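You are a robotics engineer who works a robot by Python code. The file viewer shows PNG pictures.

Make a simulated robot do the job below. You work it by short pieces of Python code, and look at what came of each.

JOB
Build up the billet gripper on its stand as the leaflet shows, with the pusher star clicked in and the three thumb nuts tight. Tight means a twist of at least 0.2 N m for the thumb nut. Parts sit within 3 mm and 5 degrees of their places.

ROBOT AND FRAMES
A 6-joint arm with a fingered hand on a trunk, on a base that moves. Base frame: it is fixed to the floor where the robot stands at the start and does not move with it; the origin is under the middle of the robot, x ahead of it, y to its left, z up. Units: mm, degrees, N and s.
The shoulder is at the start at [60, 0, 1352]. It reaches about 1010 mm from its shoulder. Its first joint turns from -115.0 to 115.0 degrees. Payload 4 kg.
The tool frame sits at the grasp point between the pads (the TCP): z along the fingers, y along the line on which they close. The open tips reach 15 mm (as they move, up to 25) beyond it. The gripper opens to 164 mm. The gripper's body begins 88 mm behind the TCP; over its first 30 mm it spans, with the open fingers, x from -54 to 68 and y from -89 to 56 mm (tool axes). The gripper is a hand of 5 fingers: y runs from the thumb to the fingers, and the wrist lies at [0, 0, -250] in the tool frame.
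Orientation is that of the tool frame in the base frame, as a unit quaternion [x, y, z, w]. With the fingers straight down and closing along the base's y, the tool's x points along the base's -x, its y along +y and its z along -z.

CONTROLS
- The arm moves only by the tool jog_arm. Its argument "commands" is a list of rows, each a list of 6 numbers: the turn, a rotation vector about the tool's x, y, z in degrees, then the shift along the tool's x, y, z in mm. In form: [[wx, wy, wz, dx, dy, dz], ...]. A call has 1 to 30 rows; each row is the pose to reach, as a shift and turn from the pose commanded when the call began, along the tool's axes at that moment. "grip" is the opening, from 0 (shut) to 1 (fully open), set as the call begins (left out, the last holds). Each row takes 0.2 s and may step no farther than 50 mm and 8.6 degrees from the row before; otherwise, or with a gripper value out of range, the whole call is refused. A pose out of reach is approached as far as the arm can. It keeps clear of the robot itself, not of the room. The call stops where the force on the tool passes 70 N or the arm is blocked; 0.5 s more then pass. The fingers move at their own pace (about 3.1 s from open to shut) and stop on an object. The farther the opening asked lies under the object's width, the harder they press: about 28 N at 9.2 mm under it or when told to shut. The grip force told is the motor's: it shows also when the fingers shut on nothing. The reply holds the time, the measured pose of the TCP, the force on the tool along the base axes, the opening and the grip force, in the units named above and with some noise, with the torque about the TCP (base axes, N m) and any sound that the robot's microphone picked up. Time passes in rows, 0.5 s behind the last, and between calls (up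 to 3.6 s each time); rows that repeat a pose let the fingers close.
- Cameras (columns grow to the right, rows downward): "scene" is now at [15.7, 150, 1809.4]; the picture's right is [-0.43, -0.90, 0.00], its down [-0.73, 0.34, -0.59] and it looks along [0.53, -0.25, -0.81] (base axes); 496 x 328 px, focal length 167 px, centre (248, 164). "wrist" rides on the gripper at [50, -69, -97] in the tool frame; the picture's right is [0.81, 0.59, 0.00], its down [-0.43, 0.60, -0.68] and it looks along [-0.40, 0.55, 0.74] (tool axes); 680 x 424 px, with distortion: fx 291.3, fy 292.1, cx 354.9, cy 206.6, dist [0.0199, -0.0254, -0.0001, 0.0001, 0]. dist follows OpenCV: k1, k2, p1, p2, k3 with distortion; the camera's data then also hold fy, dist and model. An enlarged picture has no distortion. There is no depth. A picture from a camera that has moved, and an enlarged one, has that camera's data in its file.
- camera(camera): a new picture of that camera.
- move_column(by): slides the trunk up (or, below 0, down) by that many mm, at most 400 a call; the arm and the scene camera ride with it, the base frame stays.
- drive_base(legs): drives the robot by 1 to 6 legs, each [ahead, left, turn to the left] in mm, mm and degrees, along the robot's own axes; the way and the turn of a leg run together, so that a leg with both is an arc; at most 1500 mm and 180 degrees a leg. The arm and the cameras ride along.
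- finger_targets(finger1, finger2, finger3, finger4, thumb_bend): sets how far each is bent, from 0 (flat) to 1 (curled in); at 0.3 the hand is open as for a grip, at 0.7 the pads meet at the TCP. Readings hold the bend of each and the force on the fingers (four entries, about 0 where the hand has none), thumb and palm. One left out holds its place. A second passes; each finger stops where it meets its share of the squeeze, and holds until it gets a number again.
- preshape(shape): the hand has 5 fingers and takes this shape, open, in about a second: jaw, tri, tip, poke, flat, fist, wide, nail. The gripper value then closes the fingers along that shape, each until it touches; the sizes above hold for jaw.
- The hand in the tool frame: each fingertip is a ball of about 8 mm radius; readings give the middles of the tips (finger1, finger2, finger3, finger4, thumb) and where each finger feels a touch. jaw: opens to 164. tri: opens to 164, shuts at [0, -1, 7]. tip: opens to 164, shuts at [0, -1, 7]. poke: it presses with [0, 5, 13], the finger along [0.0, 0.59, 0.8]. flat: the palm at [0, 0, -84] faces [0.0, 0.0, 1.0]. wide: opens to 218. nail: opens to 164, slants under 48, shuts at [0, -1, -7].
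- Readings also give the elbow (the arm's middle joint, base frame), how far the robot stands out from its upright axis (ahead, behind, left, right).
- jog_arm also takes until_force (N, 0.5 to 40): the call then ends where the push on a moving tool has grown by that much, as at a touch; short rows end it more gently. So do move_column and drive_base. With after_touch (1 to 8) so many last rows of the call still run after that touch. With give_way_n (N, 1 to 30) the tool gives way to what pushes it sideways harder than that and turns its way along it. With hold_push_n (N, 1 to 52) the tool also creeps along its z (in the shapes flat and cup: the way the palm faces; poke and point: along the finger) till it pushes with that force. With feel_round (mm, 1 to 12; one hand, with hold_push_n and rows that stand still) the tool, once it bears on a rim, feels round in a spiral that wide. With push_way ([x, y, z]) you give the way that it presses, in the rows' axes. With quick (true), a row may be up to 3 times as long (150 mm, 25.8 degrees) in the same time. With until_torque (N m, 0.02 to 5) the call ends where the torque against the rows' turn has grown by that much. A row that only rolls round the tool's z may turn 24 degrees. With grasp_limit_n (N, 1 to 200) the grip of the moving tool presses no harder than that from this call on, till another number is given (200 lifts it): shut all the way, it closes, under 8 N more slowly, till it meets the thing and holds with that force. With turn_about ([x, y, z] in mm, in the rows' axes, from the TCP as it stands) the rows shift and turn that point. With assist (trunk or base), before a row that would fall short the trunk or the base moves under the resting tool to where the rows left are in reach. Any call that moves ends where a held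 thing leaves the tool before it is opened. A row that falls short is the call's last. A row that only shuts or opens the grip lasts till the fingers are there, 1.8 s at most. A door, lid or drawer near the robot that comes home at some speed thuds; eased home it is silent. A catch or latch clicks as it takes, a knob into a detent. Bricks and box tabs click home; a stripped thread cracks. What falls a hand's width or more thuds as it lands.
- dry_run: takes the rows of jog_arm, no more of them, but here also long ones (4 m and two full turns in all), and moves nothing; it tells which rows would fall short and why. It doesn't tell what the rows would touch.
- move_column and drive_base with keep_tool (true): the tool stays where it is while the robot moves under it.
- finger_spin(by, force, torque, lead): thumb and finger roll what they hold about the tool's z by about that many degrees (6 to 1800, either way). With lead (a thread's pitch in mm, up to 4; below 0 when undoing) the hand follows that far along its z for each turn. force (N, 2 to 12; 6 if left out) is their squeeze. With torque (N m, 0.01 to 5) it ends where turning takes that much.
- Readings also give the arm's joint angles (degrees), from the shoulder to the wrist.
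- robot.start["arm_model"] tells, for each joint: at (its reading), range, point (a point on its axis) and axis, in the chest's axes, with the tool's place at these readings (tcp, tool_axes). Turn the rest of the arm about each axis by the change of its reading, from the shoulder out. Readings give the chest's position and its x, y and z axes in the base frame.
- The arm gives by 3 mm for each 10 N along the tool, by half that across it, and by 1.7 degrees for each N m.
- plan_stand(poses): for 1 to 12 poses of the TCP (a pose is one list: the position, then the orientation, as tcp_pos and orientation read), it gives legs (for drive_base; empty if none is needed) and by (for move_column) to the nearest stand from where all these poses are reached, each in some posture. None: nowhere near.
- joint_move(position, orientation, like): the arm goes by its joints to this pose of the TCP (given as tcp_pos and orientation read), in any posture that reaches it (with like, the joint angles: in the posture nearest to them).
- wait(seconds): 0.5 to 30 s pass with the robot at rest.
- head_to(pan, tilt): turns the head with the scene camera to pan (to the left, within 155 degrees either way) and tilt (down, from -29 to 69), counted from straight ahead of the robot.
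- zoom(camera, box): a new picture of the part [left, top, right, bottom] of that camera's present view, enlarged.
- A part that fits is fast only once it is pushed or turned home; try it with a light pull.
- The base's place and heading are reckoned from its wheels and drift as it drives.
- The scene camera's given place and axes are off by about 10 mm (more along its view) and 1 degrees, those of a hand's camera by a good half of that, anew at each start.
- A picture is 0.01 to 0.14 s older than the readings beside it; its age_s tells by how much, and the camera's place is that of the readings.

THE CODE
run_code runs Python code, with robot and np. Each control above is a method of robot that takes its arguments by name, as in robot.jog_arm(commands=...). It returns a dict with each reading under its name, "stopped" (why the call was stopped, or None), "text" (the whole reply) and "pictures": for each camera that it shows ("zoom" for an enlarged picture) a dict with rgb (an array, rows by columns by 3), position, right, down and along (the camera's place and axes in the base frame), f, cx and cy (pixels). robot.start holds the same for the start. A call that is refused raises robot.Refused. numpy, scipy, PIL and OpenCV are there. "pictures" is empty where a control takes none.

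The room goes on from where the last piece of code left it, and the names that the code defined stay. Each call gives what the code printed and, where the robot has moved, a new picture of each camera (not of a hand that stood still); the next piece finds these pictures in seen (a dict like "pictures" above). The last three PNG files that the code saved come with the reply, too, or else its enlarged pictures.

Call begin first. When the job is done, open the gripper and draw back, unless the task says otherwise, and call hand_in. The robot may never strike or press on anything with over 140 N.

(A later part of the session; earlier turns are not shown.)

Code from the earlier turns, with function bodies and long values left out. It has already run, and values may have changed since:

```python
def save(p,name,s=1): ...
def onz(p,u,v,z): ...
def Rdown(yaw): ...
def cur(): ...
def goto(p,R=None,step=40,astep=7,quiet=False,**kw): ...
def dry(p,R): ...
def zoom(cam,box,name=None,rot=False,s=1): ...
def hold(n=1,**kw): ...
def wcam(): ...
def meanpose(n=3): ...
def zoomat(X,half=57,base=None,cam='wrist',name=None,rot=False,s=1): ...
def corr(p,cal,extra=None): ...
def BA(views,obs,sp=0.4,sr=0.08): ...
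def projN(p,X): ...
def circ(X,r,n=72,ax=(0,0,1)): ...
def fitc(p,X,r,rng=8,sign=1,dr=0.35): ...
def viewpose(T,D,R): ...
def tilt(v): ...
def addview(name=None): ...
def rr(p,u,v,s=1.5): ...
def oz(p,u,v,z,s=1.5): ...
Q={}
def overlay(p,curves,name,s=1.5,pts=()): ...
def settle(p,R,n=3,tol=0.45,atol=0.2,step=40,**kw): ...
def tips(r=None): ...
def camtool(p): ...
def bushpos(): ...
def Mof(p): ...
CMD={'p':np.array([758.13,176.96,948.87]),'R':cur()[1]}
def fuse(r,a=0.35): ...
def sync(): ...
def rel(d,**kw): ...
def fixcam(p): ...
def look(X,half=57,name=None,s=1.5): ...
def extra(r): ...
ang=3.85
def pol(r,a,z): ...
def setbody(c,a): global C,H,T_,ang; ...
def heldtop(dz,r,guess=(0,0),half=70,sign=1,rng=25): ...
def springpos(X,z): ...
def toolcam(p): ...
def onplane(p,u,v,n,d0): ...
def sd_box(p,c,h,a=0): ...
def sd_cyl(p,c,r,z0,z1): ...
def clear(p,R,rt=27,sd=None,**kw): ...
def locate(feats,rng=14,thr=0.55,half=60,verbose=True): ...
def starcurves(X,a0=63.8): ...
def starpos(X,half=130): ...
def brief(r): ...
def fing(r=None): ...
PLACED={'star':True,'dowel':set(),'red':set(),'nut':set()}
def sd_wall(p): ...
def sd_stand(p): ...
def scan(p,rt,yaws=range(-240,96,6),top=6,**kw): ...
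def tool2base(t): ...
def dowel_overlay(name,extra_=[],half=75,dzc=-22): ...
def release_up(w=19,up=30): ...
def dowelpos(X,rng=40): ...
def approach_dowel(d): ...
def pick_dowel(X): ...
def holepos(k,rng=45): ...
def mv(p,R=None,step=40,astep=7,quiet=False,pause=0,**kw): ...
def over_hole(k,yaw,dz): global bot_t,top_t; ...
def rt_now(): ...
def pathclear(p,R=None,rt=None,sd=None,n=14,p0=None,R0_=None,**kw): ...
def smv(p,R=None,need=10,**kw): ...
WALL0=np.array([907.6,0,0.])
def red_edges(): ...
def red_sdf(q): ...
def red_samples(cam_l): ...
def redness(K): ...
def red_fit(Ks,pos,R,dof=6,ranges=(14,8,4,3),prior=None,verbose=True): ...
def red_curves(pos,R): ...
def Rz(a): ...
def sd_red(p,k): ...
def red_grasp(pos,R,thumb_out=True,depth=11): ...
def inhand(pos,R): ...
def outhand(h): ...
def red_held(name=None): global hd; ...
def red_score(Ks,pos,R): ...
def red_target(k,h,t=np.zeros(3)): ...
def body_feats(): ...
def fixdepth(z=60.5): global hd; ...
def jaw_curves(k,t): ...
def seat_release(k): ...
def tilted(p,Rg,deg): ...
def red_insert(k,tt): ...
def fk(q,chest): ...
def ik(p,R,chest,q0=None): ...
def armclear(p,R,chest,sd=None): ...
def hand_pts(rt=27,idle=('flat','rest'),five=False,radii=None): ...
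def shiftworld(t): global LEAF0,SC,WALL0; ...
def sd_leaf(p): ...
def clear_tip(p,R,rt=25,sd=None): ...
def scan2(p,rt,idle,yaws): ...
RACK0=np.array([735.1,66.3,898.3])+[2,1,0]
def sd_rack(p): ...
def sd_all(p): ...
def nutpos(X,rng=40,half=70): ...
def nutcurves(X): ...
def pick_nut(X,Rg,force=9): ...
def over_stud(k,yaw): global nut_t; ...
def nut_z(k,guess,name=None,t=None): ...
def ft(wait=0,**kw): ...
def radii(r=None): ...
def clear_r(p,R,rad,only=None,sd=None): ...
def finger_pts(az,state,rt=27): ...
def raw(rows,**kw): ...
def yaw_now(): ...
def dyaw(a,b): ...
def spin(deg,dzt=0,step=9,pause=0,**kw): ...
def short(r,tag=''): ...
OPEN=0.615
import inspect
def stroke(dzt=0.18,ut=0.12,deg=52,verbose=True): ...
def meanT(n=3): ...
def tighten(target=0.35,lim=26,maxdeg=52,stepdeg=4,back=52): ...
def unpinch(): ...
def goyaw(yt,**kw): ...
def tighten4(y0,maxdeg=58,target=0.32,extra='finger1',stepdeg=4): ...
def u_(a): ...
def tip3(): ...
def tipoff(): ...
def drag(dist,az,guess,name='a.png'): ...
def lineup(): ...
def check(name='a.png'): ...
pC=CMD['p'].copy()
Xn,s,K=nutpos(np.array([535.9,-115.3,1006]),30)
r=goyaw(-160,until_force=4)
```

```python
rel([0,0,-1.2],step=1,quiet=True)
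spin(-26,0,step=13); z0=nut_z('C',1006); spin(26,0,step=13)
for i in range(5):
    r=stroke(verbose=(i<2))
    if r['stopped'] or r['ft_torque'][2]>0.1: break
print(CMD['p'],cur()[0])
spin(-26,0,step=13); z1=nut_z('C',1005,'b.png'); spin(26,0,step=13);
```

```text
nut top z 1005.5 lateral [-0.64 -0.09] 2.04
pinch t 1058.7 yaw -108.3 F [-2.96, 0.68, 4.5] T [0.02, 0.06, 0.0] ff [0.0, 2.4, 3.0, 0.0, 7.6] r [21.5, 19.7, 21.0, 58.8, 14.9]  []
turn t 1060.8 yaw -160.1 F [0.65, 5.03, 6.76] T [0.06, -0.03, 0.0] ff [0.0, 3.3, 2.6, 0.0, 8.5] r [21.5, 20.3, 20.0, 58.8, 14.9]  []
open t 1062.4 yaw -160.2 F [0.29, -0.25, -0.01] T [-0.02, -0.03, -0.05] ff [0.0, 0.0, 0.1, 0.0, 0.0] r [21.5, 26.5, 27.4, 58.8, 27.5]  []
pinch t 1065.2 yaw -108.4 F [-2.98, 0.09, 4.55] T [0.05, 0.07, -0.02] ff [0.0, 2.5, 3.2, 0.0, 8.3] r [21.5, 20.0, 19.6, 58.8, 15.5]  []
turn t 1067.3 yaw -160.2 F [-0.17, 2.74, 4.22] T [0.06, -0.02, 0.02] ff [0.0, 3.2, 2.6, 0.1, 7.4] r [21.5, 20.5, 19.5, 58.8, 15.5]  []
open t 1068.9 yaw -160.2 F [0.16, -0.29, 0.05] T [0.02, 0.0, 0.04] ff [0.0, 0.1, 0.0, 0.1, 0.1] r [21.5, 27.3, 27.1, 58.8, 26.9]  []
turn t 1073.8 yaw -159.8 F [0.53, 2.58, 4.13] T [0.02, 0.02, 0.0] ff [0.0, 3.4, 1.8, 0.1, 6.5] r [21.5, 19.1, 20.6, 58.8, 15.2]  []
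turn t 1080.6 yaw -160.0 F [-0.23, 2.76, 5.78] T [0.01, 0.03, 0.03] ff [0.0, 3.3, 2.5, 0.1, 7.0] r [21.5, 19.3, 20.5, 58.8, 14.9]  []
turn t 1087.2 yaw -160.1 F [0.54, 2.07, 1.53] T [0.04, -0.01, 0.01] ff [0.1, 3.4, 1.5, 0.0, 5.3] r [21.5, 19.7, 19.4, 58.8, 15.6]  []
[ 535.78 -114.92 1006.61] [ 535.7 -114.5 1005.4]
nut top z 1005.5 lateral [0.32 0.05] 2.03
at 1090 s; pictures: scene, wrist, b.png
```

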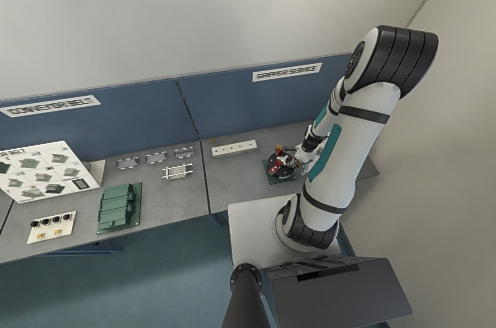

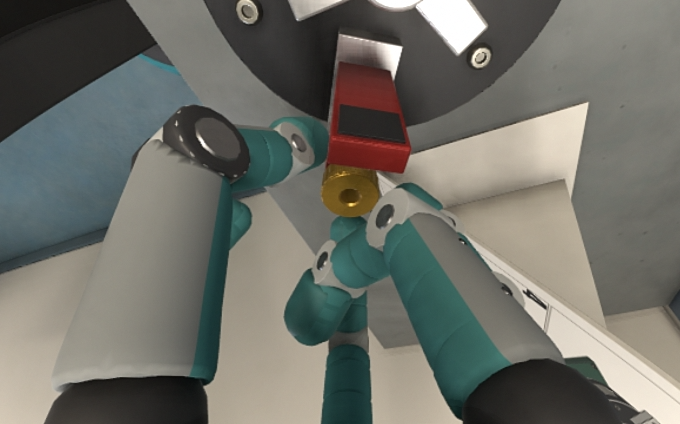

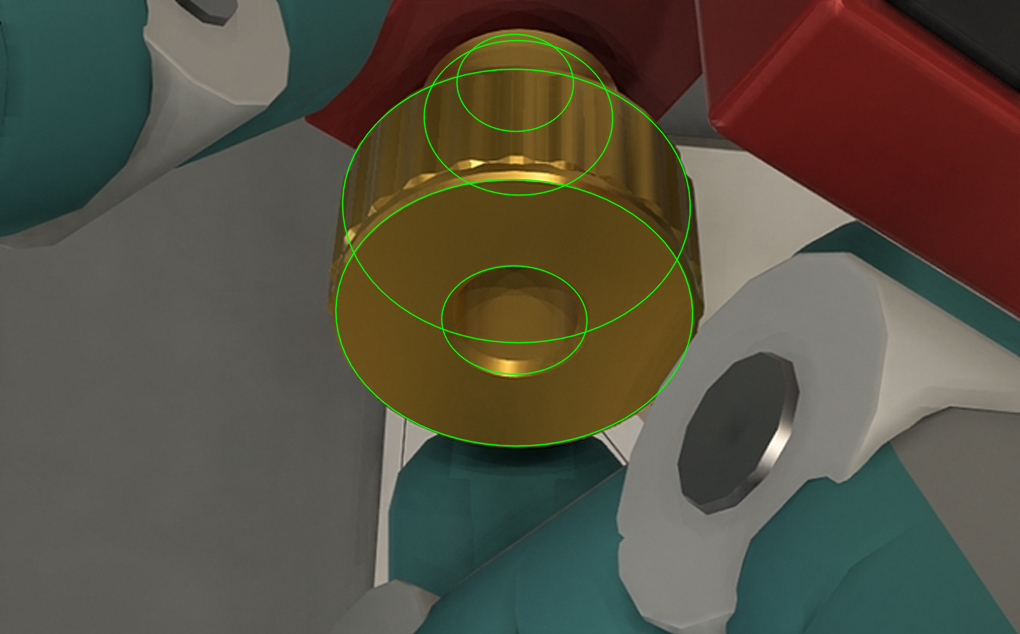

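```python
def run(n,zmin=1004.2,ut=0.12):
    for i in range(n):
        r=stroke(dzt=(0.15 if CMD['p'][2]>zmin else 0),ut=ut,verbose=False)
        if r['stopped'] or r['ft_torque'][2]>0.095: return True
    return False
done=run(12)
print(done,CMD['p'],cur()[0])
goyaw(-134); z1=nut_z('C',1003,'b.png'); goyaw(-160);
```

```text
turn t 1095.3 yaw -160.1 F [0.05, 2.27, 2.52] T [0.0, 0.03, 0.05] ff [0.0, 2.9, 1.4, 0.0, 6.0] r [21.5, 19.9, 21.2, 58.8, 14.7]  []
turn t 1102.0 yaw -160.1 F [-0.47, 1.29, 4.27] T [-0.01, 0.02, 0.01] ff [0.0, 3.2, 2.7, 0.0, 5.7] r [21.5, 19.4, 20.6, 58.8, 14.2]  []
turn t 1108.6 yaw -159.9 F [-1.42, 2.53, 2.83] T [0.03, 0.01, 0.0] ff [0.0, 3.2, 2.1, 0.0, 7.3] r [21.5, 19.4, 20.1, 58.8, 15.5]  []
turn t 1115.3 yaw -160.1 F [-1.7, 3.05, 5.86] T [0.07, 0.02, 0.01] ff [0.0, 3.0, 2.6, 0.1, 7.6] r [21.5, 20.8, 20.4, 58.8, 14.8]  []
turn t 1121.8 yaw -159.9 F [0.09, 2.59, 4.42] T [0.04, -0.02, 0.06] ff [0.0, 3.6, 1.8, 0.1, 6.0] r [21.5, 17.7, 20.7, 58.8, 15.7]  []
turn t 1128.3 yaw -160.2 F [0.44, 4.29, 3.4] T [0.09, -0.03, 0.06] ff [0.1, 3.1, 1.3, 0.0, 6.9] r [21.5, 19.7, 21.2, 58.8, 15.1]  []
turn t 1134.9 yaw -160.1 F [-0.55, 5.23, 5.54] T [0.06, 0.01, 0.04] ff [0.0, 3.2, 1.7, 0.0, 8.5] r [21.5, 19.6, 20.5, 58.8, 14.8]  []
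turn t 1141.7 yaw -160.1 F [0.0, 4.25, 3.2] T [0.07, 0.0, 0.06] ff [0.0, 3.3, 1.6, 0.1, 7.6] r [21.5, 20.5, 21.0, 58.8, 14.9]  []
turn t 1148.3 yaw -159.9 F [0.33, 3.08, 4.66] T [0.03, -0.02, 0.04] ff [0.1, 3.3, 1.5, 0.0, 5.7] r [21.5, 19.9, 20.2, 58.8, 15.0]  []
turn t 1154.9 yaw -160.0 F [-0.45, 2.35, 3.38] T [0.04, 0.01, 0.07] ff [0.1, 3.1, 1.6, 0.0, 6.7] r [21.5, 19.5, 20.1, 58.8, 16.2]  []
turn t 1161.4 yaw -160.0 F [-0.32, 3.96, 4.27] T [0.05, 0.03, 0.03] ff [0.0, 3.7, 1.7, 0.0, 8.1] r [21.5, 20.4, 19.8, 58.8, 14.7]  []
turn t 1167.9 yaw -160.3 F [1.34, 2.49, 3.07] T [0.03, -0.01, 0.06] ff [0.0, 3.7, 1.4, 0.0, 5.5] r [21.5, 19.0, 20.2, 58.8, 16.1]  []
False [ 535.78 -114.92 1004.81] [ 535.4 -114.7 1005.1]
nut top z 1002.7 lateral [1.41 0.23] 1.96
at 1171 s; pictures: scene, wrist, b.png
```

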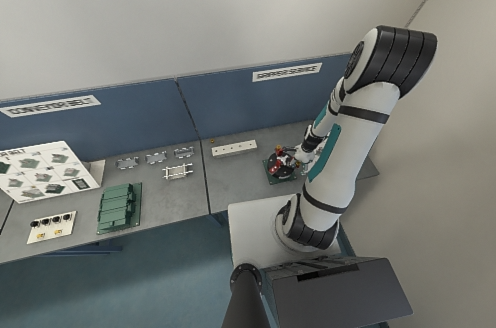

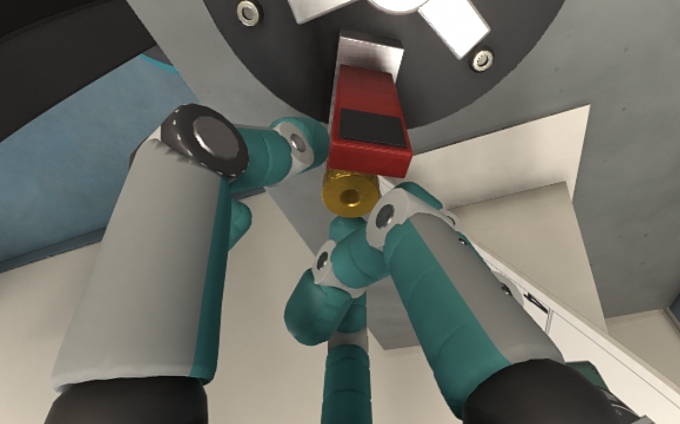

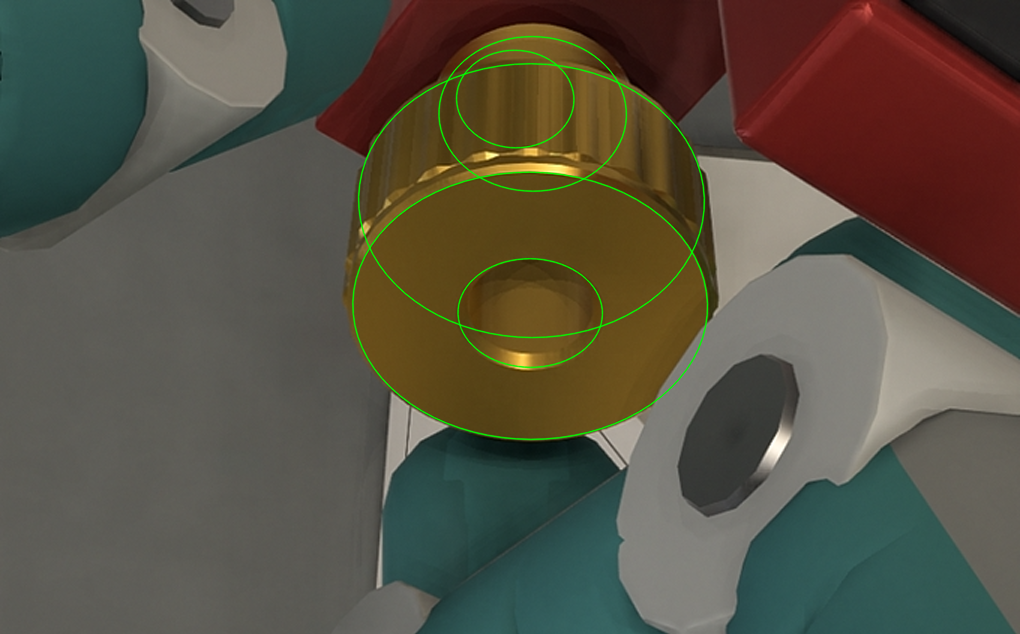

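```python
done=run(20)
print(done,CMD['p'],cur()[0],yaw_now())
goyaw(-134); z1=nut_z('C',1001,'b.png');
```

```text
turn t 1176.0 yaw -160.0 F [0.56, 2.51, 3.47] T [0.05, 0.03, 0.04] ff [0.0, 3.6, 2.1, 0.0, 6.2] r [21.5, 20.3, 19.6, 58.8, 16.2]  []
turn t 1182.7 yaw -159.7 F [0.62, 3.07, 3.8] T [0.04, 0.05, 0.03] ff [0.1, 3.4, 2.0, 0.0, 7.0] r [21.5, 19.9, 20.5, 58.8, 15.0]  []
turn t 1189.4 yaw -159.9 F [-0.11, 2.61, 3.87] T [0.03, -0.01, -0.02] ff [0.1, 2.9, 2.1, 0.1, 6.1] r [21.5, 19.3, 19.5, 58.8, 15.6]  []
turn t 1196.0 yaw -160.0 F [-0.7, 2.35, 3.35] T [0.08, 0.04, 0.05] ff [0.0, 2.9, 2.0, 0.0, 5.7] r [21.5, 19.1, 19.9, 58.8, 16.6]  []
turn t 1202.7 yaw -159.7 F [-1.39, 2.37, 3.92] T [0.06, 0.01, 0.0] ff [0.0, 2.5, 2.2, 0.0, 6.6] r [21.5, 19.2, 20.4, 58.8, 15.4]  []
turn t 1209.5 yaw -160.1 F [-0.47, 4.54, 5.0] T [0.05, -0.01, 0.02] ff [0.0, 3.1, 2.0, 0.0, 8.2] r [21.5, 20.2, 20.7, 58.8, 14.6]  []
turn t 1216.3 yaw -160.2 F [0.9, 3.89, 1.31] T [0.04, -0.05, 0.05] ff [0.0, 3.2, 1.0, 0.0, 6.3] r [21.5, 19.8, 20.9, 58.8, 15.1]  []
turn t 1223.2 yaw -160.1 F [-0.12, 3.24, 3.87] T [0.02, 0.01, 0.04] ff [0.0, 3.2, 2.3, 0.0, 6.7] r [21.5, 19.2, 20.1, 58.8, 14.2]  []
turn t 1229.8 yaw -160.0 F [-0.42, 5.16, 4.35] T [0.1, 0.03, 0.04] ff [0.0, 3.6, 1.9, 0.1, 8.0] r [21.5, 19.5, 20.8, 58.8, 14.8]  []
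turn t 1236.3 yaw -160.0 F [0.45, 2.83, 4.46] T [0.04, -0.01, 0.03] ff [0.0, 3.6, 2.3, 0.0, 6.3] r [21.5, 17.5, 20.6, 58.8, 16.6]  []
turn t 1243.0 yaw -160.1 F [0.08, 3.66, 4.85] T [0.02, 0.02, 0.03] ff [0.0, 3.4, 2.0, 0.0, 7.1] r [21.5, 20.0, 20.1, 58.8, 15.2]  []
turn t 1249.7 yaw -159.6 F [-0.02, 3.08, 4.7] T [0.06, -0.01, 0.05] ff [0.0, 3.3, 2.0, 0.1, 6.9] r [21.5, 19.4, 20.0, 58.8, 15.5]  []
turn t 1256.5 yaw -159.7 F [0.56, 4.45, 0.95] T [0.05, 0.02, 0.0] ff [0.1, 2.8, 1.6, 0.0, 6.7] r [21.5, 19.5, 19.8, 58.8, 15.4]  []
turn t 1263.0 yaw -160.0 F [-0.19, 2.64, 4.68] T [0.04, 0.01, 0.0] ff [0.0, 2.7, 2.1, 0.1, 6.2] r [21.5, 19.2, 20.3, 58.8, 15.1]  []
turn t 1269.6 yaw -159.7 F [-0.95, 2.45, 3.55] T [0.03, 0.0, 0.07] ff [0.1, 3.1, 1.9, 0.0, 6.4] r [21.5, 19.8, 20.8, 58.8, 16.3]  []
turn t 1277.2 yaw -159.4 F [-0.2, 2.4, 0.3] T [0.05, 0.01, 0.11] ff [0.0, 4.6, 2.0, 0.0, 6.4] r [21.5, 19.6, 20.8, 58.8, 14.4] stopped in row 9: the torque grew by the amount asked; the c []
True [ 535.78 -114.92 1004.06] [ 535.8 -113.8 1005.7] -159.71825819717537
nut top z 1000.5 lateral [0.41 0.06] 2.17
at 1280 s; pictures: scene, wrist, b.png
```

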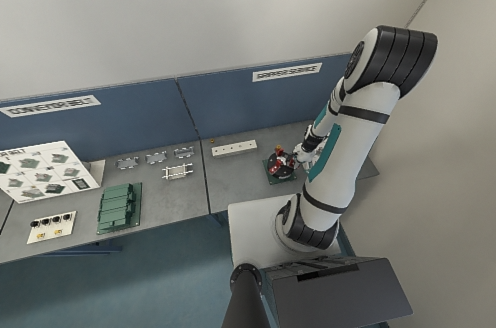

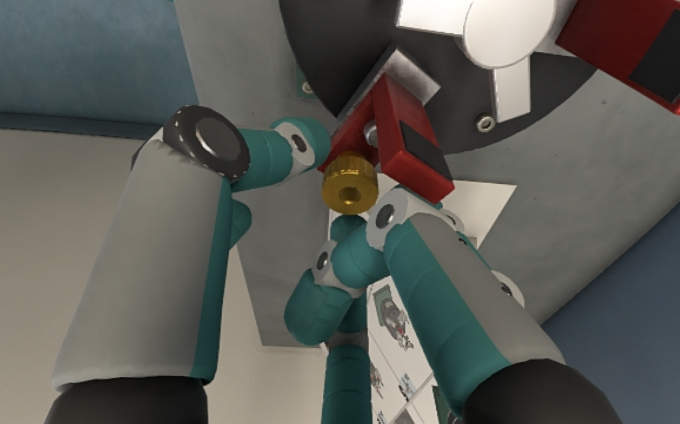

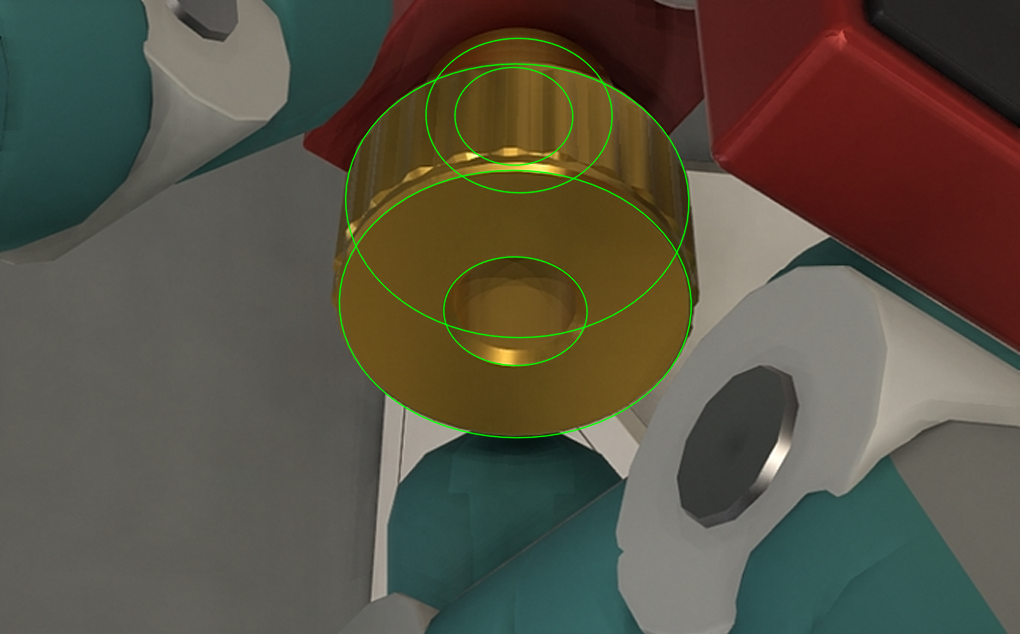

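```python
tot=tighten4(-106,maxdeg=56,target=0.31,extra='finger4')
```

```text
free [ 0.03  0.01 -0.01] [-0.   0.  -0.2] [(21.5, -47.0), (27.0, 7.0), (26.7, 7.1), (27.4, 7.1), (26.2, 6.4)]
pinch t 1285.5 yaw -106.3 F [-3.55, -3.47, -0.04] T [0.02, 0.13, -0.01] ff [0.0, 9.9, 9.6, 6.7, 16.8] r [21.5, 20.6, 19.6, 17.0, 13.5]  []
4 [0.01, 0.05, 0.09] [-3.5, -4.5, -0.4] [0.0, 10.4, 9.3, 6.1, 17.3] None []
8 [0.03, 0.08, 0.14] [-4.8, -4.1, -0.1] [0.0, 10.5, 8.7, 6.1, 18.0] None []
12 [0.07, 0.11, 0.1] [-5.3, -3.2, -0.5] [0.0, 10.8, 8.6, 6.0, 18.2] None []
16 [0.07, 0.08, 0.17] [-6.4, -4.4, -0.7] [0.0, 10.9, 8.6, 6.0, 18.4] None []
20 [0.04, 0.08, 0.16] [-5.6, -2.9, -1.4] [0.0, 11.1, 8.5, 6.0, 18.4] None []
24 [0.06, 0.07, 0.19] [-7.1, -4.3, -0.1] [0.0, 10.8, 8.6, 6.3, 18.5] None []
28 [0.02, 0.06, 0.12] [-5.4, -3.6, -0.1] [0.0, 11.4, 9.1, 5.8, 17.6] None []
32 [0.05, 0.07, 0.2] [-5.9, -4.1, -0.1] [0.0, 11.4, 8.8, 5.5, 18.0] None []
36 [0.03, 0.04, 0.2] [-4.5, -3.8, 0.2] [0.1, 12.5, 8.4, 5.3, 19.4] None []
40 [0.03, 0.07, 0.23] [-5.0, -1.9, -0.7] [0.0, 12.7, 8.5, 5.4, 19.6] None []
44 [0.08, 0.07, 0.23] [-4.9, -0.2, -0.4] [0.1, 12.7, 8.6, 5.2, 19.0] None []
48 [0.02, 0.03, 0.22] [-4.7, -1.4, 0.3] [0.0, 12.4, 9.2, 5.4, 19.1] None []
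52 [0.09, 0.05, 0.25] [-4.2, 1.4, -0.2] [0.2, 12.4, 9.1, 5.2, 19.1] None []
56 [0.13, 0.06, 0.23] [-3.5, 1.2, 0.2] [0.0, 11.7, 10.2, 7.0, 16.9] None []
held [0.07 0.06 0.22] [-3.9  1.  -0.1] net 0.23
 t 1298.2 yaw -161.6 F [-3.92, 1.36, -0.12] T [0.09, 0.07, 0.21] ff [0.0, 11.5, 10.4, 7.2, 16.6] r [21.5, 20.6, 19.7, 14.1, 13.5]  []
[[-20.2, 7.4, -47.0], [17.6, 10.8, 5.8], [-3.8, 19.3, 5.3], [-14.1, -0.8, 3.1], [0.0, -13.5, 8.4]]
at 1298 s; pictures: scene, wrist
```

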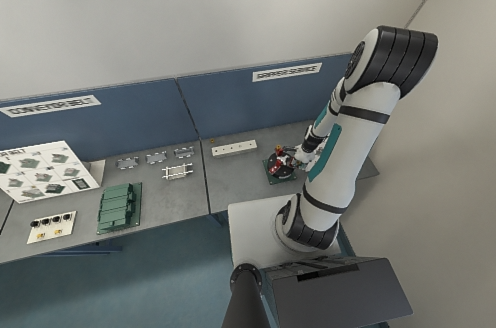

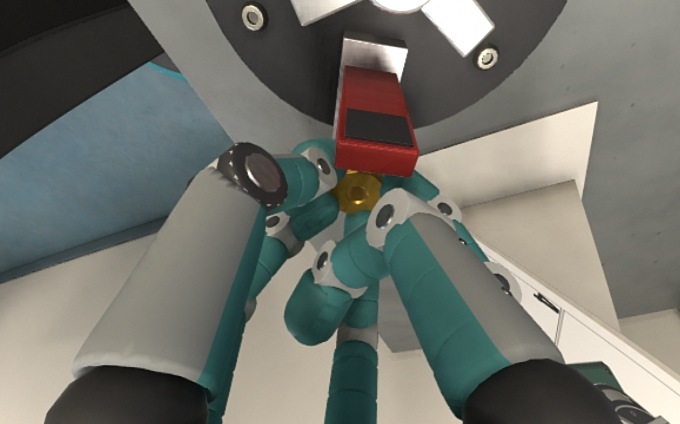

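```python
def open4(extra):
    ft(0,finger2=OPEN,finger3=OPEN,thumb_bend=OPEN,**{extra:OPEN}); r=hold(3); short(r,'open')
open4('finger4')
tot=tighten4(-105,maxdeg=57,target=0.31,extra='finger4')
```

```text
open t 1300.2 yaw -161.9 F [0.39, 0.03, -0.03] T [0.02, 0.0, 0.0] ff [0.0, 0.1, 0.0, 0.0, 0.0] r [21.5, 27.3, 26.8, 27.1, 27.2]  []
free [0.01 0.   0.03] [ 0.1  0.2 -0.2] [(21.5, -47.0), (27.3, 6.7), (26.8, 5.9), (27.1, 7.5), (27.2, 7.3)]
pinch t 1305.8 yaw -105.3 F [-2.47, -0.84, -0.15] T [0.02, 0.09, -0.07] ff [0.0, 9.9, 9.2, 7.0, 17.9] r [21.5, 19.2, 20.6, 17.8, 15.2]  []
4 [0.06, 0.07, 0.02] [-2.7, -1.4, -0.6] [0.0, 9.7, 8.8, 7.1, 17.1] None []
8 [0.05, 0.08, 0.07] [-3.3, -0.7, 0.2] [0.0, 9.8, 8.6, 6.5, 16.7] None []
12 [0.06, 0.08, 0.07] [-4.7, -4.2, 0.1] [0.0, 9.7, 8.7, 6.4, 16.2] None []
16 [0.01, 0.1, 0.11] [-4.4, -3.5, 0.1] [0.0, 9.8, 8.5, 6.3, 16.3] None []
20 [-0.02, 0.14, 0.14] [-5.6, -4.4, -0.1] [0.1, 9.0, 8.3, 6.9, 16.9] None []
24 [0.01, 0.05, 0.18] [-4.9, -4.4, 0.0] [0.0, 10.2, 7.0, 6.4, 15.9] None []
28 [0.0, 0.08, 0.16] [-4.0, -5.0, -1.0] [0.1, 11.1, 7.2, 6.3, 16.6] None []
32 [0.04, 0.08, 0.18] [-4.1, -5.3, -0.2] [0.0, 11.3, 7.3, 6.2, 16.5] None []
36 [0.0, 0.08, 0.23] [-6.7, -4.3, 0.2] [0.1, 11.0, 7.3, 6.1, 17.0] None []
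40 [-0.04, 0.11, 0.22] [-6.7, -6.4, 0.1] [0.0, 11.4, 8.4, 6.8, 17.2] None []
44 [0.03, 0.05, 0.26] [-8.2, -3.4, 0.2] [0.1, 11.1, 7.8, 6.5, 18.2] None []
48 [-0.02, 0.09, 0.24] [-7.0, -2.6, -0.9] [0.0, 12.0, 8.3, 6.0, 18.5] None []
52 [-0.04, 0.12, 0.25] [-8.0, -3.3, -0.1] [0.0, 12.5, 9.5, 6.4, 18.3] None []
56 [0.03, 0.12, 0.27] [-6.4, -1.1, -0.1] [0.1, 13.0, 8.7, 5.6, 19.1] None []
57 [0.01, 0.11, 0.28] [-7.5, -1.7, -0.5] [0.0, 13.0, 8.8, 5.1, 18.6] None []
held [0.01 0.12 0.29] [-6.4 -1.  -0.2] net 0.258
 t 1318.5 yaw -161.7 F [-6.49, -0.82, -0.13] T [0.0, 0.15, 0.32] ff [0.0, 12.9, 8.8, 5.2, 18.6] r [21.5, 21.3, 19.5, 12.2, 13.2]  []
[[-20.2, 7.4, -47.0], [19.3, 9.1, 5.1], [-4.6, 19.0, 3.6], [-12.1, -1.5, 1.3], [-0.1, -13.2, 6.5]]
at 1319 s; pictures: scene, wrist
```

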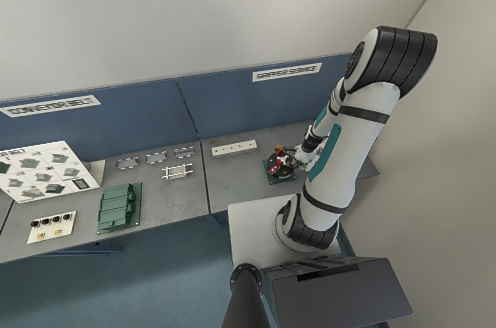

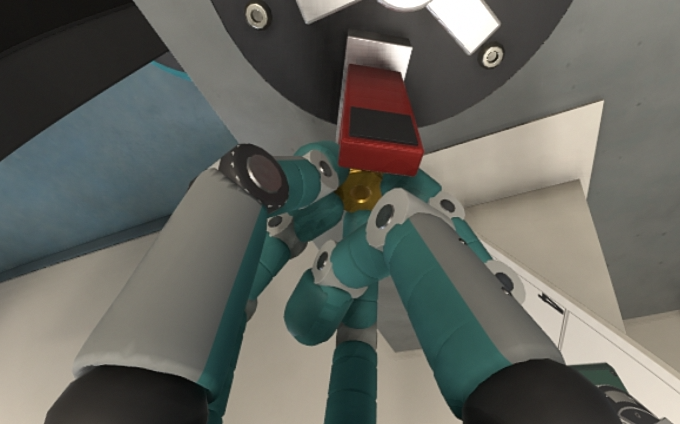

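```python
fing()
open4('finger4')
tot=tighten4(-105,maxdeg=57,target=0.31,extra='finger4'); fing()
```

```text
tips [[-20.2, 7.4, -47.0], [19.3, 9.1, 5.1], [-4.6, 19.0, 3.6], [-12.1, -1.5, 1.3], [-0.1, -13.2, 6.5]] ff [0.0, 12.9, 8.8, 5.2, 18.6, 0.0] touch [None, [15.0, 7.7, 4.8], [-2.8, 14.3, 4.7], [-8.3, 1.1, 5.5], [2.6, -9.0, 7.0]]
open t 1320.5 yaw -162.3 F [0.28, 0.1, 0.02] T [-0.01, 0.0, -0.02] ff [0.0, 0.0, 0.0, 0.1, 0.1] r [21.5, 26.3, 26.6, 26.8, 27.1]  []
free [ 0.   -0.01  0.03] [-0.  -0.3  0.2] [(21.5, -47.0), (26.3, 6.5), (26.6, 7.4), (26.8, 5.8), (27.1, 7.4)]
pinch t 1326.1 yaw -105.3 F [-2.24, -1.59, 0.11] T [0.04, 0.08, 0.04] ff [0.0, 9.4, 9.5, 6.1, 15.9] r [21.5, 17.3, 20.2, 19.1, 15.4]  []
4 [0.08, 0.1, 0.09] [-2.2, -1.3, 0.2] [0.1, 9.4, 9.1, 6.0, 16.3] None []
8 [0.1, 0.02, 0.08] [-1.2, -2.1, 0.7] [0.1, 9.5, 9.3, 6.2, 15.1] None []
12 [0.05, 0.05, 0.1] [-0.7, 0.1, -0.3] [0.0, 9.9, 8.8, 6.3, 14.4] None []
16 [0.06, 0.03, 0.17] [-0.5, -1.2, 0.8] [0.0, 10.2, 8.8, 6.6, 13.3] None []
20 [0.09, 0.09, 0.16] [0.4, -0.3, 0.4] [0.1, 10.9, 8.9, 6.4, 13.5] None []
24 [0.06, 0.06, 0.17] [-0.4, -0.9, -1.9] [0.0, 10.3, 8.7, 6.3, 13.2] None []
28 [0.06, 0.04, 0.25] [0.7, -1.0, 0.0] [0.0, 10.2, 9.2, 6.6, 13.7] None []
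32 [0.05, 0.08, 0.2] [-1.3, -2.2, -0.7] [0.0, 10.0, 10.1, 7.6, 14.2] None []
36 [0.03, 0.09, 0.24] [-1.3, -1.7, -3.5] [0.1, 9.0, 9.7, 6.8, 14.7] None []
40 [0.06, 0.08, 0.31] [-0.7, -1.0, -4.8] [0.0, 9.2, 9.9, 6.7, 15.1] None []
44 [0.04, 0.09, 0.31] [-1.0, -1.9, -4.6] [0.0, 9.2, 10.1, 7.2, 15.5] None []
48 [0.06, 0.05, 0.3] [-1.6, -2.5, -0.2] [0.0, 9.5, 10.6, 7.7, 15.8] None []
52 [0.06, 0.08, 0.3] [-0.8, -3.0, -1.2] [0.0, 9.5, 10.4, 7.4, 15.6] None []
56 [0.06, 0.08, 0.35] [-1.4, -1.4, 0.9] [0.0, 9.9, 10.3, 7.2, 16.7] None []
57 [0.04, 0.12, 0.31] [-3.5, -2.8, 0.3] [0.0, 9.5, 10.5, 7.8, 16.6] None []
held [0.05 0.08 0.32] [-3.1 -3.  -0.1] net 0.297
 t 1339.3 yaw -161.6 F [-2.87, -2.92, -0.09] T [0.03, 0.09, 0.3] ff [0.0, 9.4, 10.5, 7.8, 16.6] r [21.5, 19.5, 20.1, 16.7, 14.4]  []
[[-20.2, 7.4, -47.0], [17.6, 8.5, 4.0], [-1.7, 20.0, 3.8], [-16.6, 1.8, 4.9], [0.3, -14.4, 9.0]]
   tips [[-20.2, 7.4, -47.0], [17.6, 8.5, 4.0], [-1.7, 20.0, 3.8], [-16.6, 1.8, 4.9], [0.3, -14.4, 9.0]] ff [0.0, 9.4, 10.5, 7.8, 16.6, 0.0] touch [None, [11.8, 6.4, 5.2], [-0.8, 14.9, 5.5], [-12.4, 1.3, 5.4], [1.1, -10.0, 8.0]]
at 1339 s; pictures: scene, wrist
```

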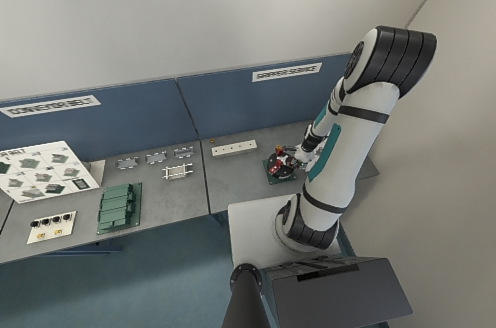

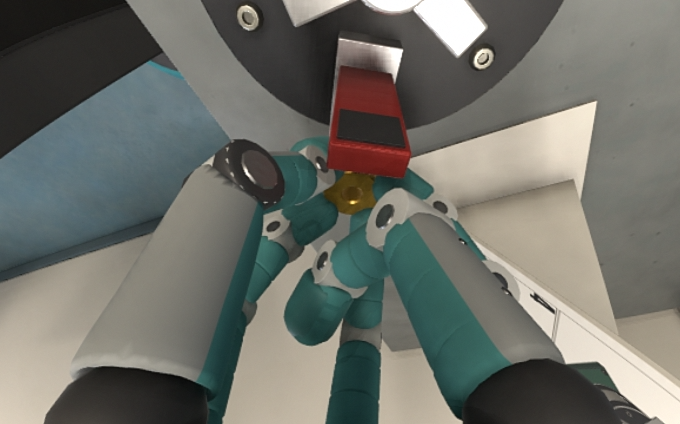

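```python
open4('finger4')
goyaw(-134)
ft(0,finger4=.55,finger2=.59,finger3=.59,thumb_bend=.59); r=hold(2)
mv(CMD['p']+[0,0,100],step=10,until_force=6)
PLACED['nut'].add('C')
hold(1,grasp_limit_n=200)
ft(0,finger4=.5,finger2=.5,finger3=.405,thumb_bend=.5)
r=ft(1.5,finger1=.62); r=ft(0.5,finger4=.62,finger2=.62,thumb_bend=.62); print(radii(r))
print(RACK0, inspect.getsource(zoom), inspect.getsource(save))
z=robot.zoom(camera='scene',box=[150,110,290,200])
```

```text
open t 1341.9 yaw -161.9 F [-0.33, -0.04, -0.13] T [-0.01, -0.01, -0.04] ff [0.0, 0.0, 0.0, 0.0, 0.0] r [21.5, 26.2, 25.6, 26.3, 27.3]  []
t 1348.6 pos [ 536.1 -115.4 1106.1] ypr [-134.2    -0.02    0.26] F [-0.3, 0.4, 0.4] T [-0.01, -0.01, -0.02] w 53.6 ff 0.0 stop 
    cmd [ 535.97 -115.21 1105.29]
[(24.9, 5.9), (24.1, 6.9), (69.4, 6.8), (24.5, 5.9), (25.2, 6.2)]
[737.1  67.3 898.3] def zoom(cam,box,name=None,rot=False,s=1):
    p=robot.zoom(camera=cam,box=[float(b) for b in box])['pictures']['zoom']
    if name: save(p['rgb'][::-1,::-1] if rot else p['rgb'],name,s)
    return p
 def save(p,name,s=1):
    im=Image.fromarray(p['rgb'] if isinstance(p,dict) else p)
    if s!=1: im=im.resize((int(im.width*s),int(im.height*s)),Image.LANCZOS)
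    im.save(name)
at 1354 s; pictures: scene, wrist, 1598_zoom.png
```

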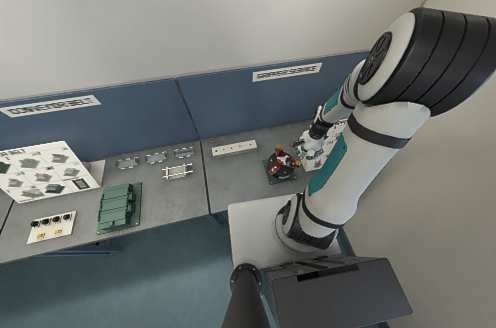

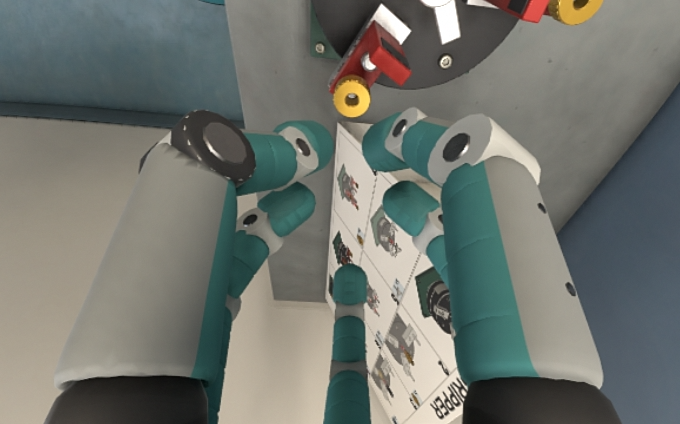

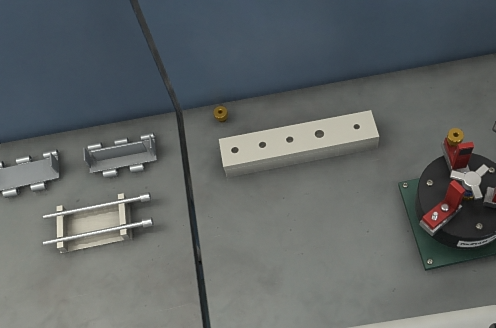

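```python
smv([620,-20,1130],Rdown(-110),step=25,quiet=True)
smv([740,200,1100],Rdown(-95),step=30,quiet=True)
smv([770,370,1030],Rdown(-90),step=25,pause=2)
X,s,K=nutpos(Q['nut3'],44);print(X,s,sd_wall(X[None]));N3=X.copy()
K=wcam() if 'wcam' in globals() else None
rk=np.array([RACK0+Rz(ang).apply([a_,b_,0]) for a_,b_ in [(0,0),(60,0),(60,302),(0,302),(0,0)]])
wl3=np.array([WALL0+u_(ang+90)*t_+[0,0,861.5] for t_ in np.linspace(250,500,20)])
K=look(np.array([820,390,880]),150)
overlay(K,nutcurves(X)+[np.linspace(rk[1],rk[2],20),np.linspace(rk[2],rk[3],20),wl3],'a.png')
```

```text
t 1361.2 pos [ 767.4  370.7 1031.4] ypr [-90.16   0.24  -0.08] F [0.57, 0.48, 0.09] T [-0.02, 0.0, 0.01] w 14.0 ff 0.0 stop 
    cmd [ 768.05  370.52 1031.05]
[855.08 358.25 885.42] 0.6 [31.45]
at 1361 s; pictures: scene, wrist, a.png
```

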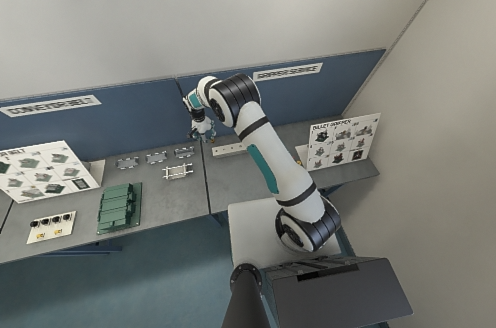

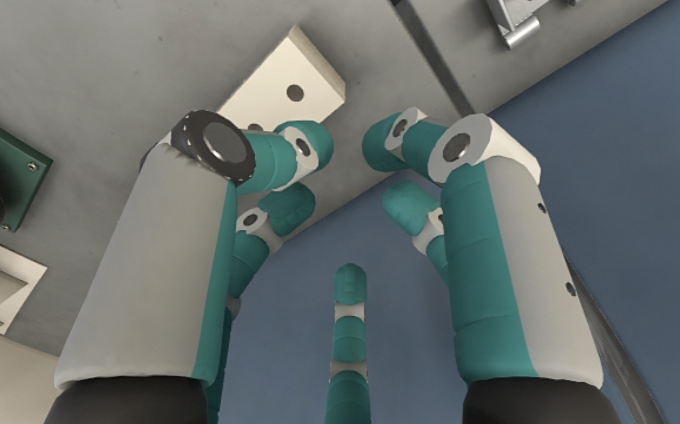

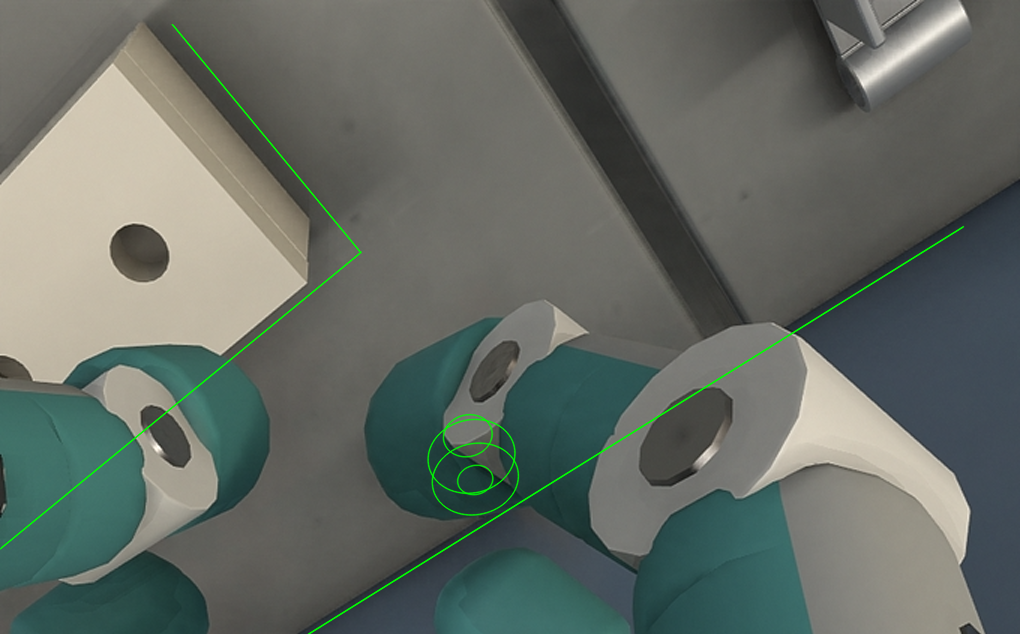

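```python
for nm,(u,v),z in [('rack back',(307,283),898.3),('rack front',(112,66),898.3),('edge1',(483,0),861.5),('edge2',(697,335),861.5),('next1',(553,0),861.5),('next2',(745,323),861.5),('bracket',(850,100),868),('bracket2',(815,0),880),('wall',(1000,190),861.5),('wall2',(350,600),861.5)]:
    P=onz(K,u/1.5,v/1.5,z);print(nm,P.round(1),Rz(-ang).apply(P-RACK0).round(1),sd_wall(P[None]).round(1))
smv([795,400,985],Rdown(-95),step=15,pause=2)
X,s,K=nutpos(Q['nut3'],44);print(X,s,sd_wall(X[None]));N3=X.copy()
overlay(K,nutcurves(X)+[wl3],'a.png')
```

```text
rack back [775.1 358.1 898.3] [ 57.4 287.6   0. ] [111.3]
rack front [715.  353.5 898.3] [ -2.8 287.    0. ] [171.5]
edge1 [757.9 420.8 861.5] [ 44.5 351.3 -36.8] [124.2]
edge2 [864.9 428.6 861.5] [151.8 351.9 -36.8] [16.9]
next1 [767.4 433.8 861.5] [ 54.8 363.7 -36.8] [113.9]
next2 [869.4 441.  861.5] [157.1 364.  -36.8] [11.6]
bracket [825.5 481.2 868. ] [116.  407.  -30.3] [52.7]
bracket2 [795.6 478.4 880. ] [ 85.9 406.2 -18.3] [82.8]
wall [872.8 507.5 861.5] [165.  430.1 -36.8] [3.7]
wall2 [888.2 289.6 861.5] [165.6 211.6 -36.8] [3.1]
t 1362.8 pos [796.  402.3 985.5] ypr [-94.94  -0.4   -0.1 ] F [0.21, 0.27, -0.59] T [-0.01, 0.03, -0.03] w 14.0 ff 0.0 stop 
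    cmd [795.48 401.11 985.24]
[846.18 354.27 885.42] 2.55 [40.6]
at 1363 s; pictures: scene, wrist, a.png
```

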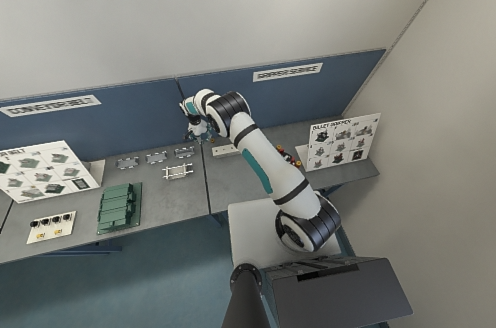

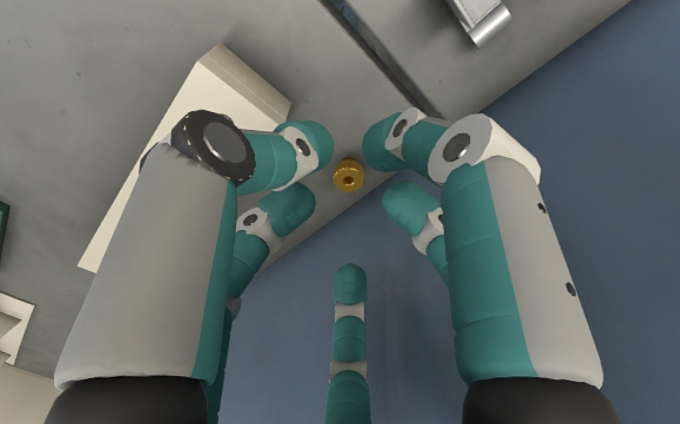

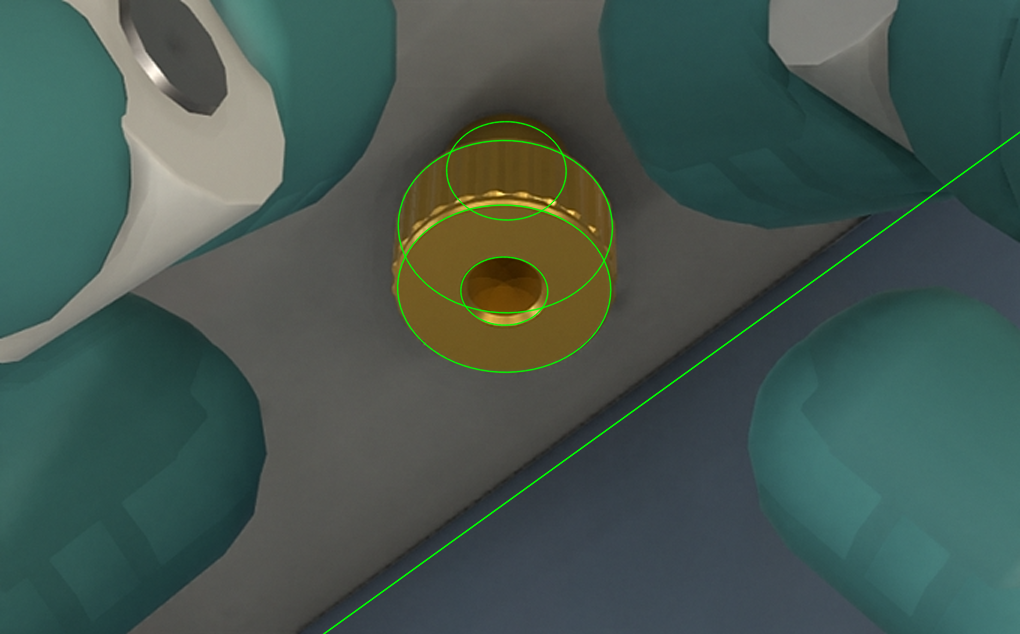

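```python
def sd_rack(p): return sd_box(Rz(-ang).apply(p-RACK0),[28,143,-18],[31,145.5,18.5])
def sd_next(p): return sd_box(Rz(-ang).apply(p-RACK0),[20,552,-15],[145,150,22])
def sd_wall3(p): return sd_wall(p)-3*np.clip(p[:,1]/350,0,1.2)
def sd_all(p): return np.minimum(np.minimum(np.minimum(sd_stand(p),sd_wall3(p)),sd_rack(p)),sd_next(p))
def rk2w(x,y,z=886): 
    P=RACK0+Rz(ang).apply([x,y,0]);P[2]=z;return P
def w2rk(P): return Rz(-ang).apply(P-RACK0)[:2].round(1)
print(w2rk(N3))
print('pick options')
for xy in [(90,305),(90,315),(85,315),(80,315),(80,322),(75,322),(70,322)]:
    Xt=rk2w(*xy,887)
    sc_=scan2(Xt,29,('flat','rest'),range(-250,80,5))
    print(xy,sorted(sc_,key=lambda t:-t[1])[:5])
print('drag options')
for az in (130,135,140,145,150):
  for r3 in (70,76,82):
    R=Rdown(az+ang-180-54);o=[]
    for s_ in (-3.5,0,15,30,45,60):
        tip=N3-u_(az+ang)*(21-s_);p=tip+u_(az+ang)*r3;p[2]=880.5
        o.append(clear_r(p,R,[25,25,r3,-1,25]))
    print(az,r3,o)
```

```text
[128.1 279. ]
pick options
(90, 305) [(-35, -4, 'th'), (-30, -5, 'f4'), (75, -5, 'f4'), (-40, -6, 'th'), (-65, -7, 'th')]
(90, 315) [(-55, -4, 'th'), (-35, -4, 'th'), (-60, -5, 'f1'), (-30, -5, 'f4'), (-40, -6, 'th')]
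(85, 315) [(-55, -4, 'th'), (-60, -5, 'f1'), (-30, -6, 'th'), (-50, -7, 'th'), (-25, -7, 'f4')]
(80, 315) [(-55, -4, 'th'), (-60, -5, 'f1'), (-150, -7, 'f1'), (-50, -7, 'th'), (-25, -8, 'th')]
(80, 322) [(-50, 0, 'th'), (-45, -3, 'th'), (-55, -5, 'f1'), (-40, -5, 'th'), (-35, -7, 'th')]
(75, 322) [(-50, 0, 'th'), (-45, -3, 'th'), (-55, -5, 'f1'), (-40, -5, 'th'), (-35, -7, 'th')]
(70, 322) [(-50, 0, 'th'), (-45, -3, 'th'), (-55, -5, 'f1'), (-40, -5, 'th'), (-35, -7, 'th')]
drag options
130 70 [(0, 'f2'), (2, 'f2'), (12, 'f1'), (3, 'f1'), (-6, 'f1'), (-12, 'f1')]
130 76 [(4, 'f2'), (6, 'f2'), (8, 'f1'), (-1, 'f1'), (-9, 'f1'), (-16, 'f1')]
130 82 [(8, 'f2'), (10, 'f2'), (4, 'f1'), (-5, 'f1'), (-11, 'f1'), (-17, 'f1')]
135 70 [(4, 'f3'), (6, 'f3'), (15, 'f1'), (7, 'f1'), (-1, 'f1'), (-9, 'f1')]
135 76 [(8, 'f3'), (10, 'f3'), (12, 'f1'), (3, 'f1'), (-5, 'f1'), (-11, 'f1')]
135 82 [(9, 'f3'), (12, 'f3'), (8, 'f1'), (0, 'f1'), (-7, 'f1'), (-14, 'f1')]
140 70 [(2, 'f3'), (5, 'f3'), (14, 'f4'), (11, 'f1'), (4, 'f1'), (-4, 'f1')]
140 76 [(6, 'f3'), (9, 'f3'), (14, 'f4'), (8, 'f1'), (1, 'f1'), (-6, 'f1')]
140 82 [(8, 'f3'), (10, 'f3'), (13, 'f1'), (5, 'f1'), (-2, 'f1'), (-9, 'f1')]
145 70 [(0, 'f3'), (3, 'f3'), (13, 'f4'), (13, 'f4'), (10, 'f1'), (3, 'f1')]
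145 76 [(5, 'f3'), (8, 'f3'), (13, 'f4'), (14, 'f1'), (7, 'f1'), (1, 'f1')]
145 82 [(6, 'f3'), (9, 'f3'), (13, 'f4'), (11, 'f1'), (5, 'f1'), (-2, 'f1')]
150 70 [(-1, 'f3'), (1, 'th'), (8, 'th'), (12, 'f4'), (14, 'f4'), (11, 'f1')]
150 76 [(2, 'th'), (4, 'th'), (11, 'th'), (13, 'f4'), (15, 'f1'), (9, 'f1')]
150 82 [(5, 'th'), (7, 'th'), (12, 'f4'), (13, 'f4'), (12, 'f1'), (6, 'f1')]
at 1363 s; pictures: none, as the robot has not moved
```

```python
for xy in [(100,300),(95,305),(92,310),(90,315),(85,315),(85,320),(80,320)]:
    Xt=rk2w(*xy,888)
    sc_=[(y,)+clear_r(Xt,Rdown(y),[27]*5) for y in range(-200,20,4)]
    print(xy,sorted(sc_,key=lambda t:-t[1])[:6])
```

```text
(100, 300) [(-160, 3, 'f4'), (-88, 3, 'th'), (-16, 3, 'f1'), (-164, 1, 'f1'), (-156, 1, 'f4'), (-92, 1, 'f2')]
(95, 305) [(-160, 8, 'f4'), (-88, 8, 'th'), (-16, 8, 'f1'), (-164, 6, 'f1'), (-92, 6, 'f2'), (-20, 6, 'f3')]
(92, 310) [(-160, 10, 'f3'), (-156, 10, 'f4'), (-88, 10, 'f4'), (-84, 10, 'th'), (-16, 10, 'th'), (-12, 10, 'f1')]
(90, 315) [(-152, 12, 'f2'), (-80, 12, 'f3'), (-8, 12, 'f4'), (-156, 10, 'f3'), (-148, 10, 'f2'), (-84, 10, 'f4')]
(85, 315) [(-148, 10, 'f4'), (-76, 10, 'th'), (-4, 10, 'f1'), (-152, 8, 'f3'), (-80, 8, 'f4'), (-8, 8, 'th')]
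(85, 320) [(-144, 12, 'f4'), (-72, 12, 'th'), (0, 12, 'f1'), (-148, 11, 'f3'), (-76, 11, 'f4'), (-4, 11, 'th')]
(80, 320) [(-144, 9, 'f3'), (-140, 9, 'f4'), (-72, 9, 'f4'), (-68, 9, 'th'), (0, 9, 'th'), (4, 9, 'f1')]
at 1363 s; pictures: none, as the robot has not moved
```

```python
mv([785,392,1000],step=10,quiet=True)
ft(0,finger1=.54,finger2=.54,thumb_bend=.54,finger3=.385)
r=ft(2.0,finger4=1.0)
r=ft(0.5,finger1=.63,finger2=.63,thumb_bend=.62);print(r['bend'],radii(r))
azw=138+ang;Rp=Rdown(azw-180-54)
mv(CMD['p'],Rp,quiet=True)
r3=radii()[2][0];rad=[radii()[0][0],radii()[1][0],r3,-1,radii()[4][0]]
tgt=N3-u_(azw)*24.5;p=tgt-tipoff();p[2]=915
print(p,[clear_r([p[0],p[1],z],Rp,rad) for z in (950,915,881)],[clear_r(np.array([p[0],p[1],881])+u_(azw)*s_,Rp,rad) for s_ in (15,30,45,55)])
mv(p+u_(azw)*5+[0,0,15],Rp,step=8,pause=2,until_force=3)
X,s,K=nutpos(N3,30);print(X,s,tip3(),tip3()-X)
K=look(X+[8,-8,0],110)
overlay(K,nutcurves(X)+[wl3,circ(tip3(),8)],'a.png')
```

```text
[0.63, 0.63, 0.38, 1.0, 0.62] [(22.2, 7.0), (21.6, 7.6), (73.3, 6.6), (21.2, -46.9), (25.5, 6.8)]
[808.1  384.82 915.  ] [(5, 'f3'), (5, 'f3'), (5, 'f3')] [(15, 'f4'), (11, 'f1'), (3, 'f1'), (-2, 'f1')]
t 1373.3 pos [803.4 387.  928.4] ypr [-91.94   0.33  -0.16] F [-0.05, -0.14, -0.16] T [0.02, -0.01, -0.01] w 12.4 ff 0.1 stop 
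    cmd [803.79 387.46 929.22]
[846.15 353.58 885.42] 2.61 [860.95 341.6  921.6 ] [ 14.8  -11.98  36.18]
at 1373 s; pictures: scene, wrist, a.png
```

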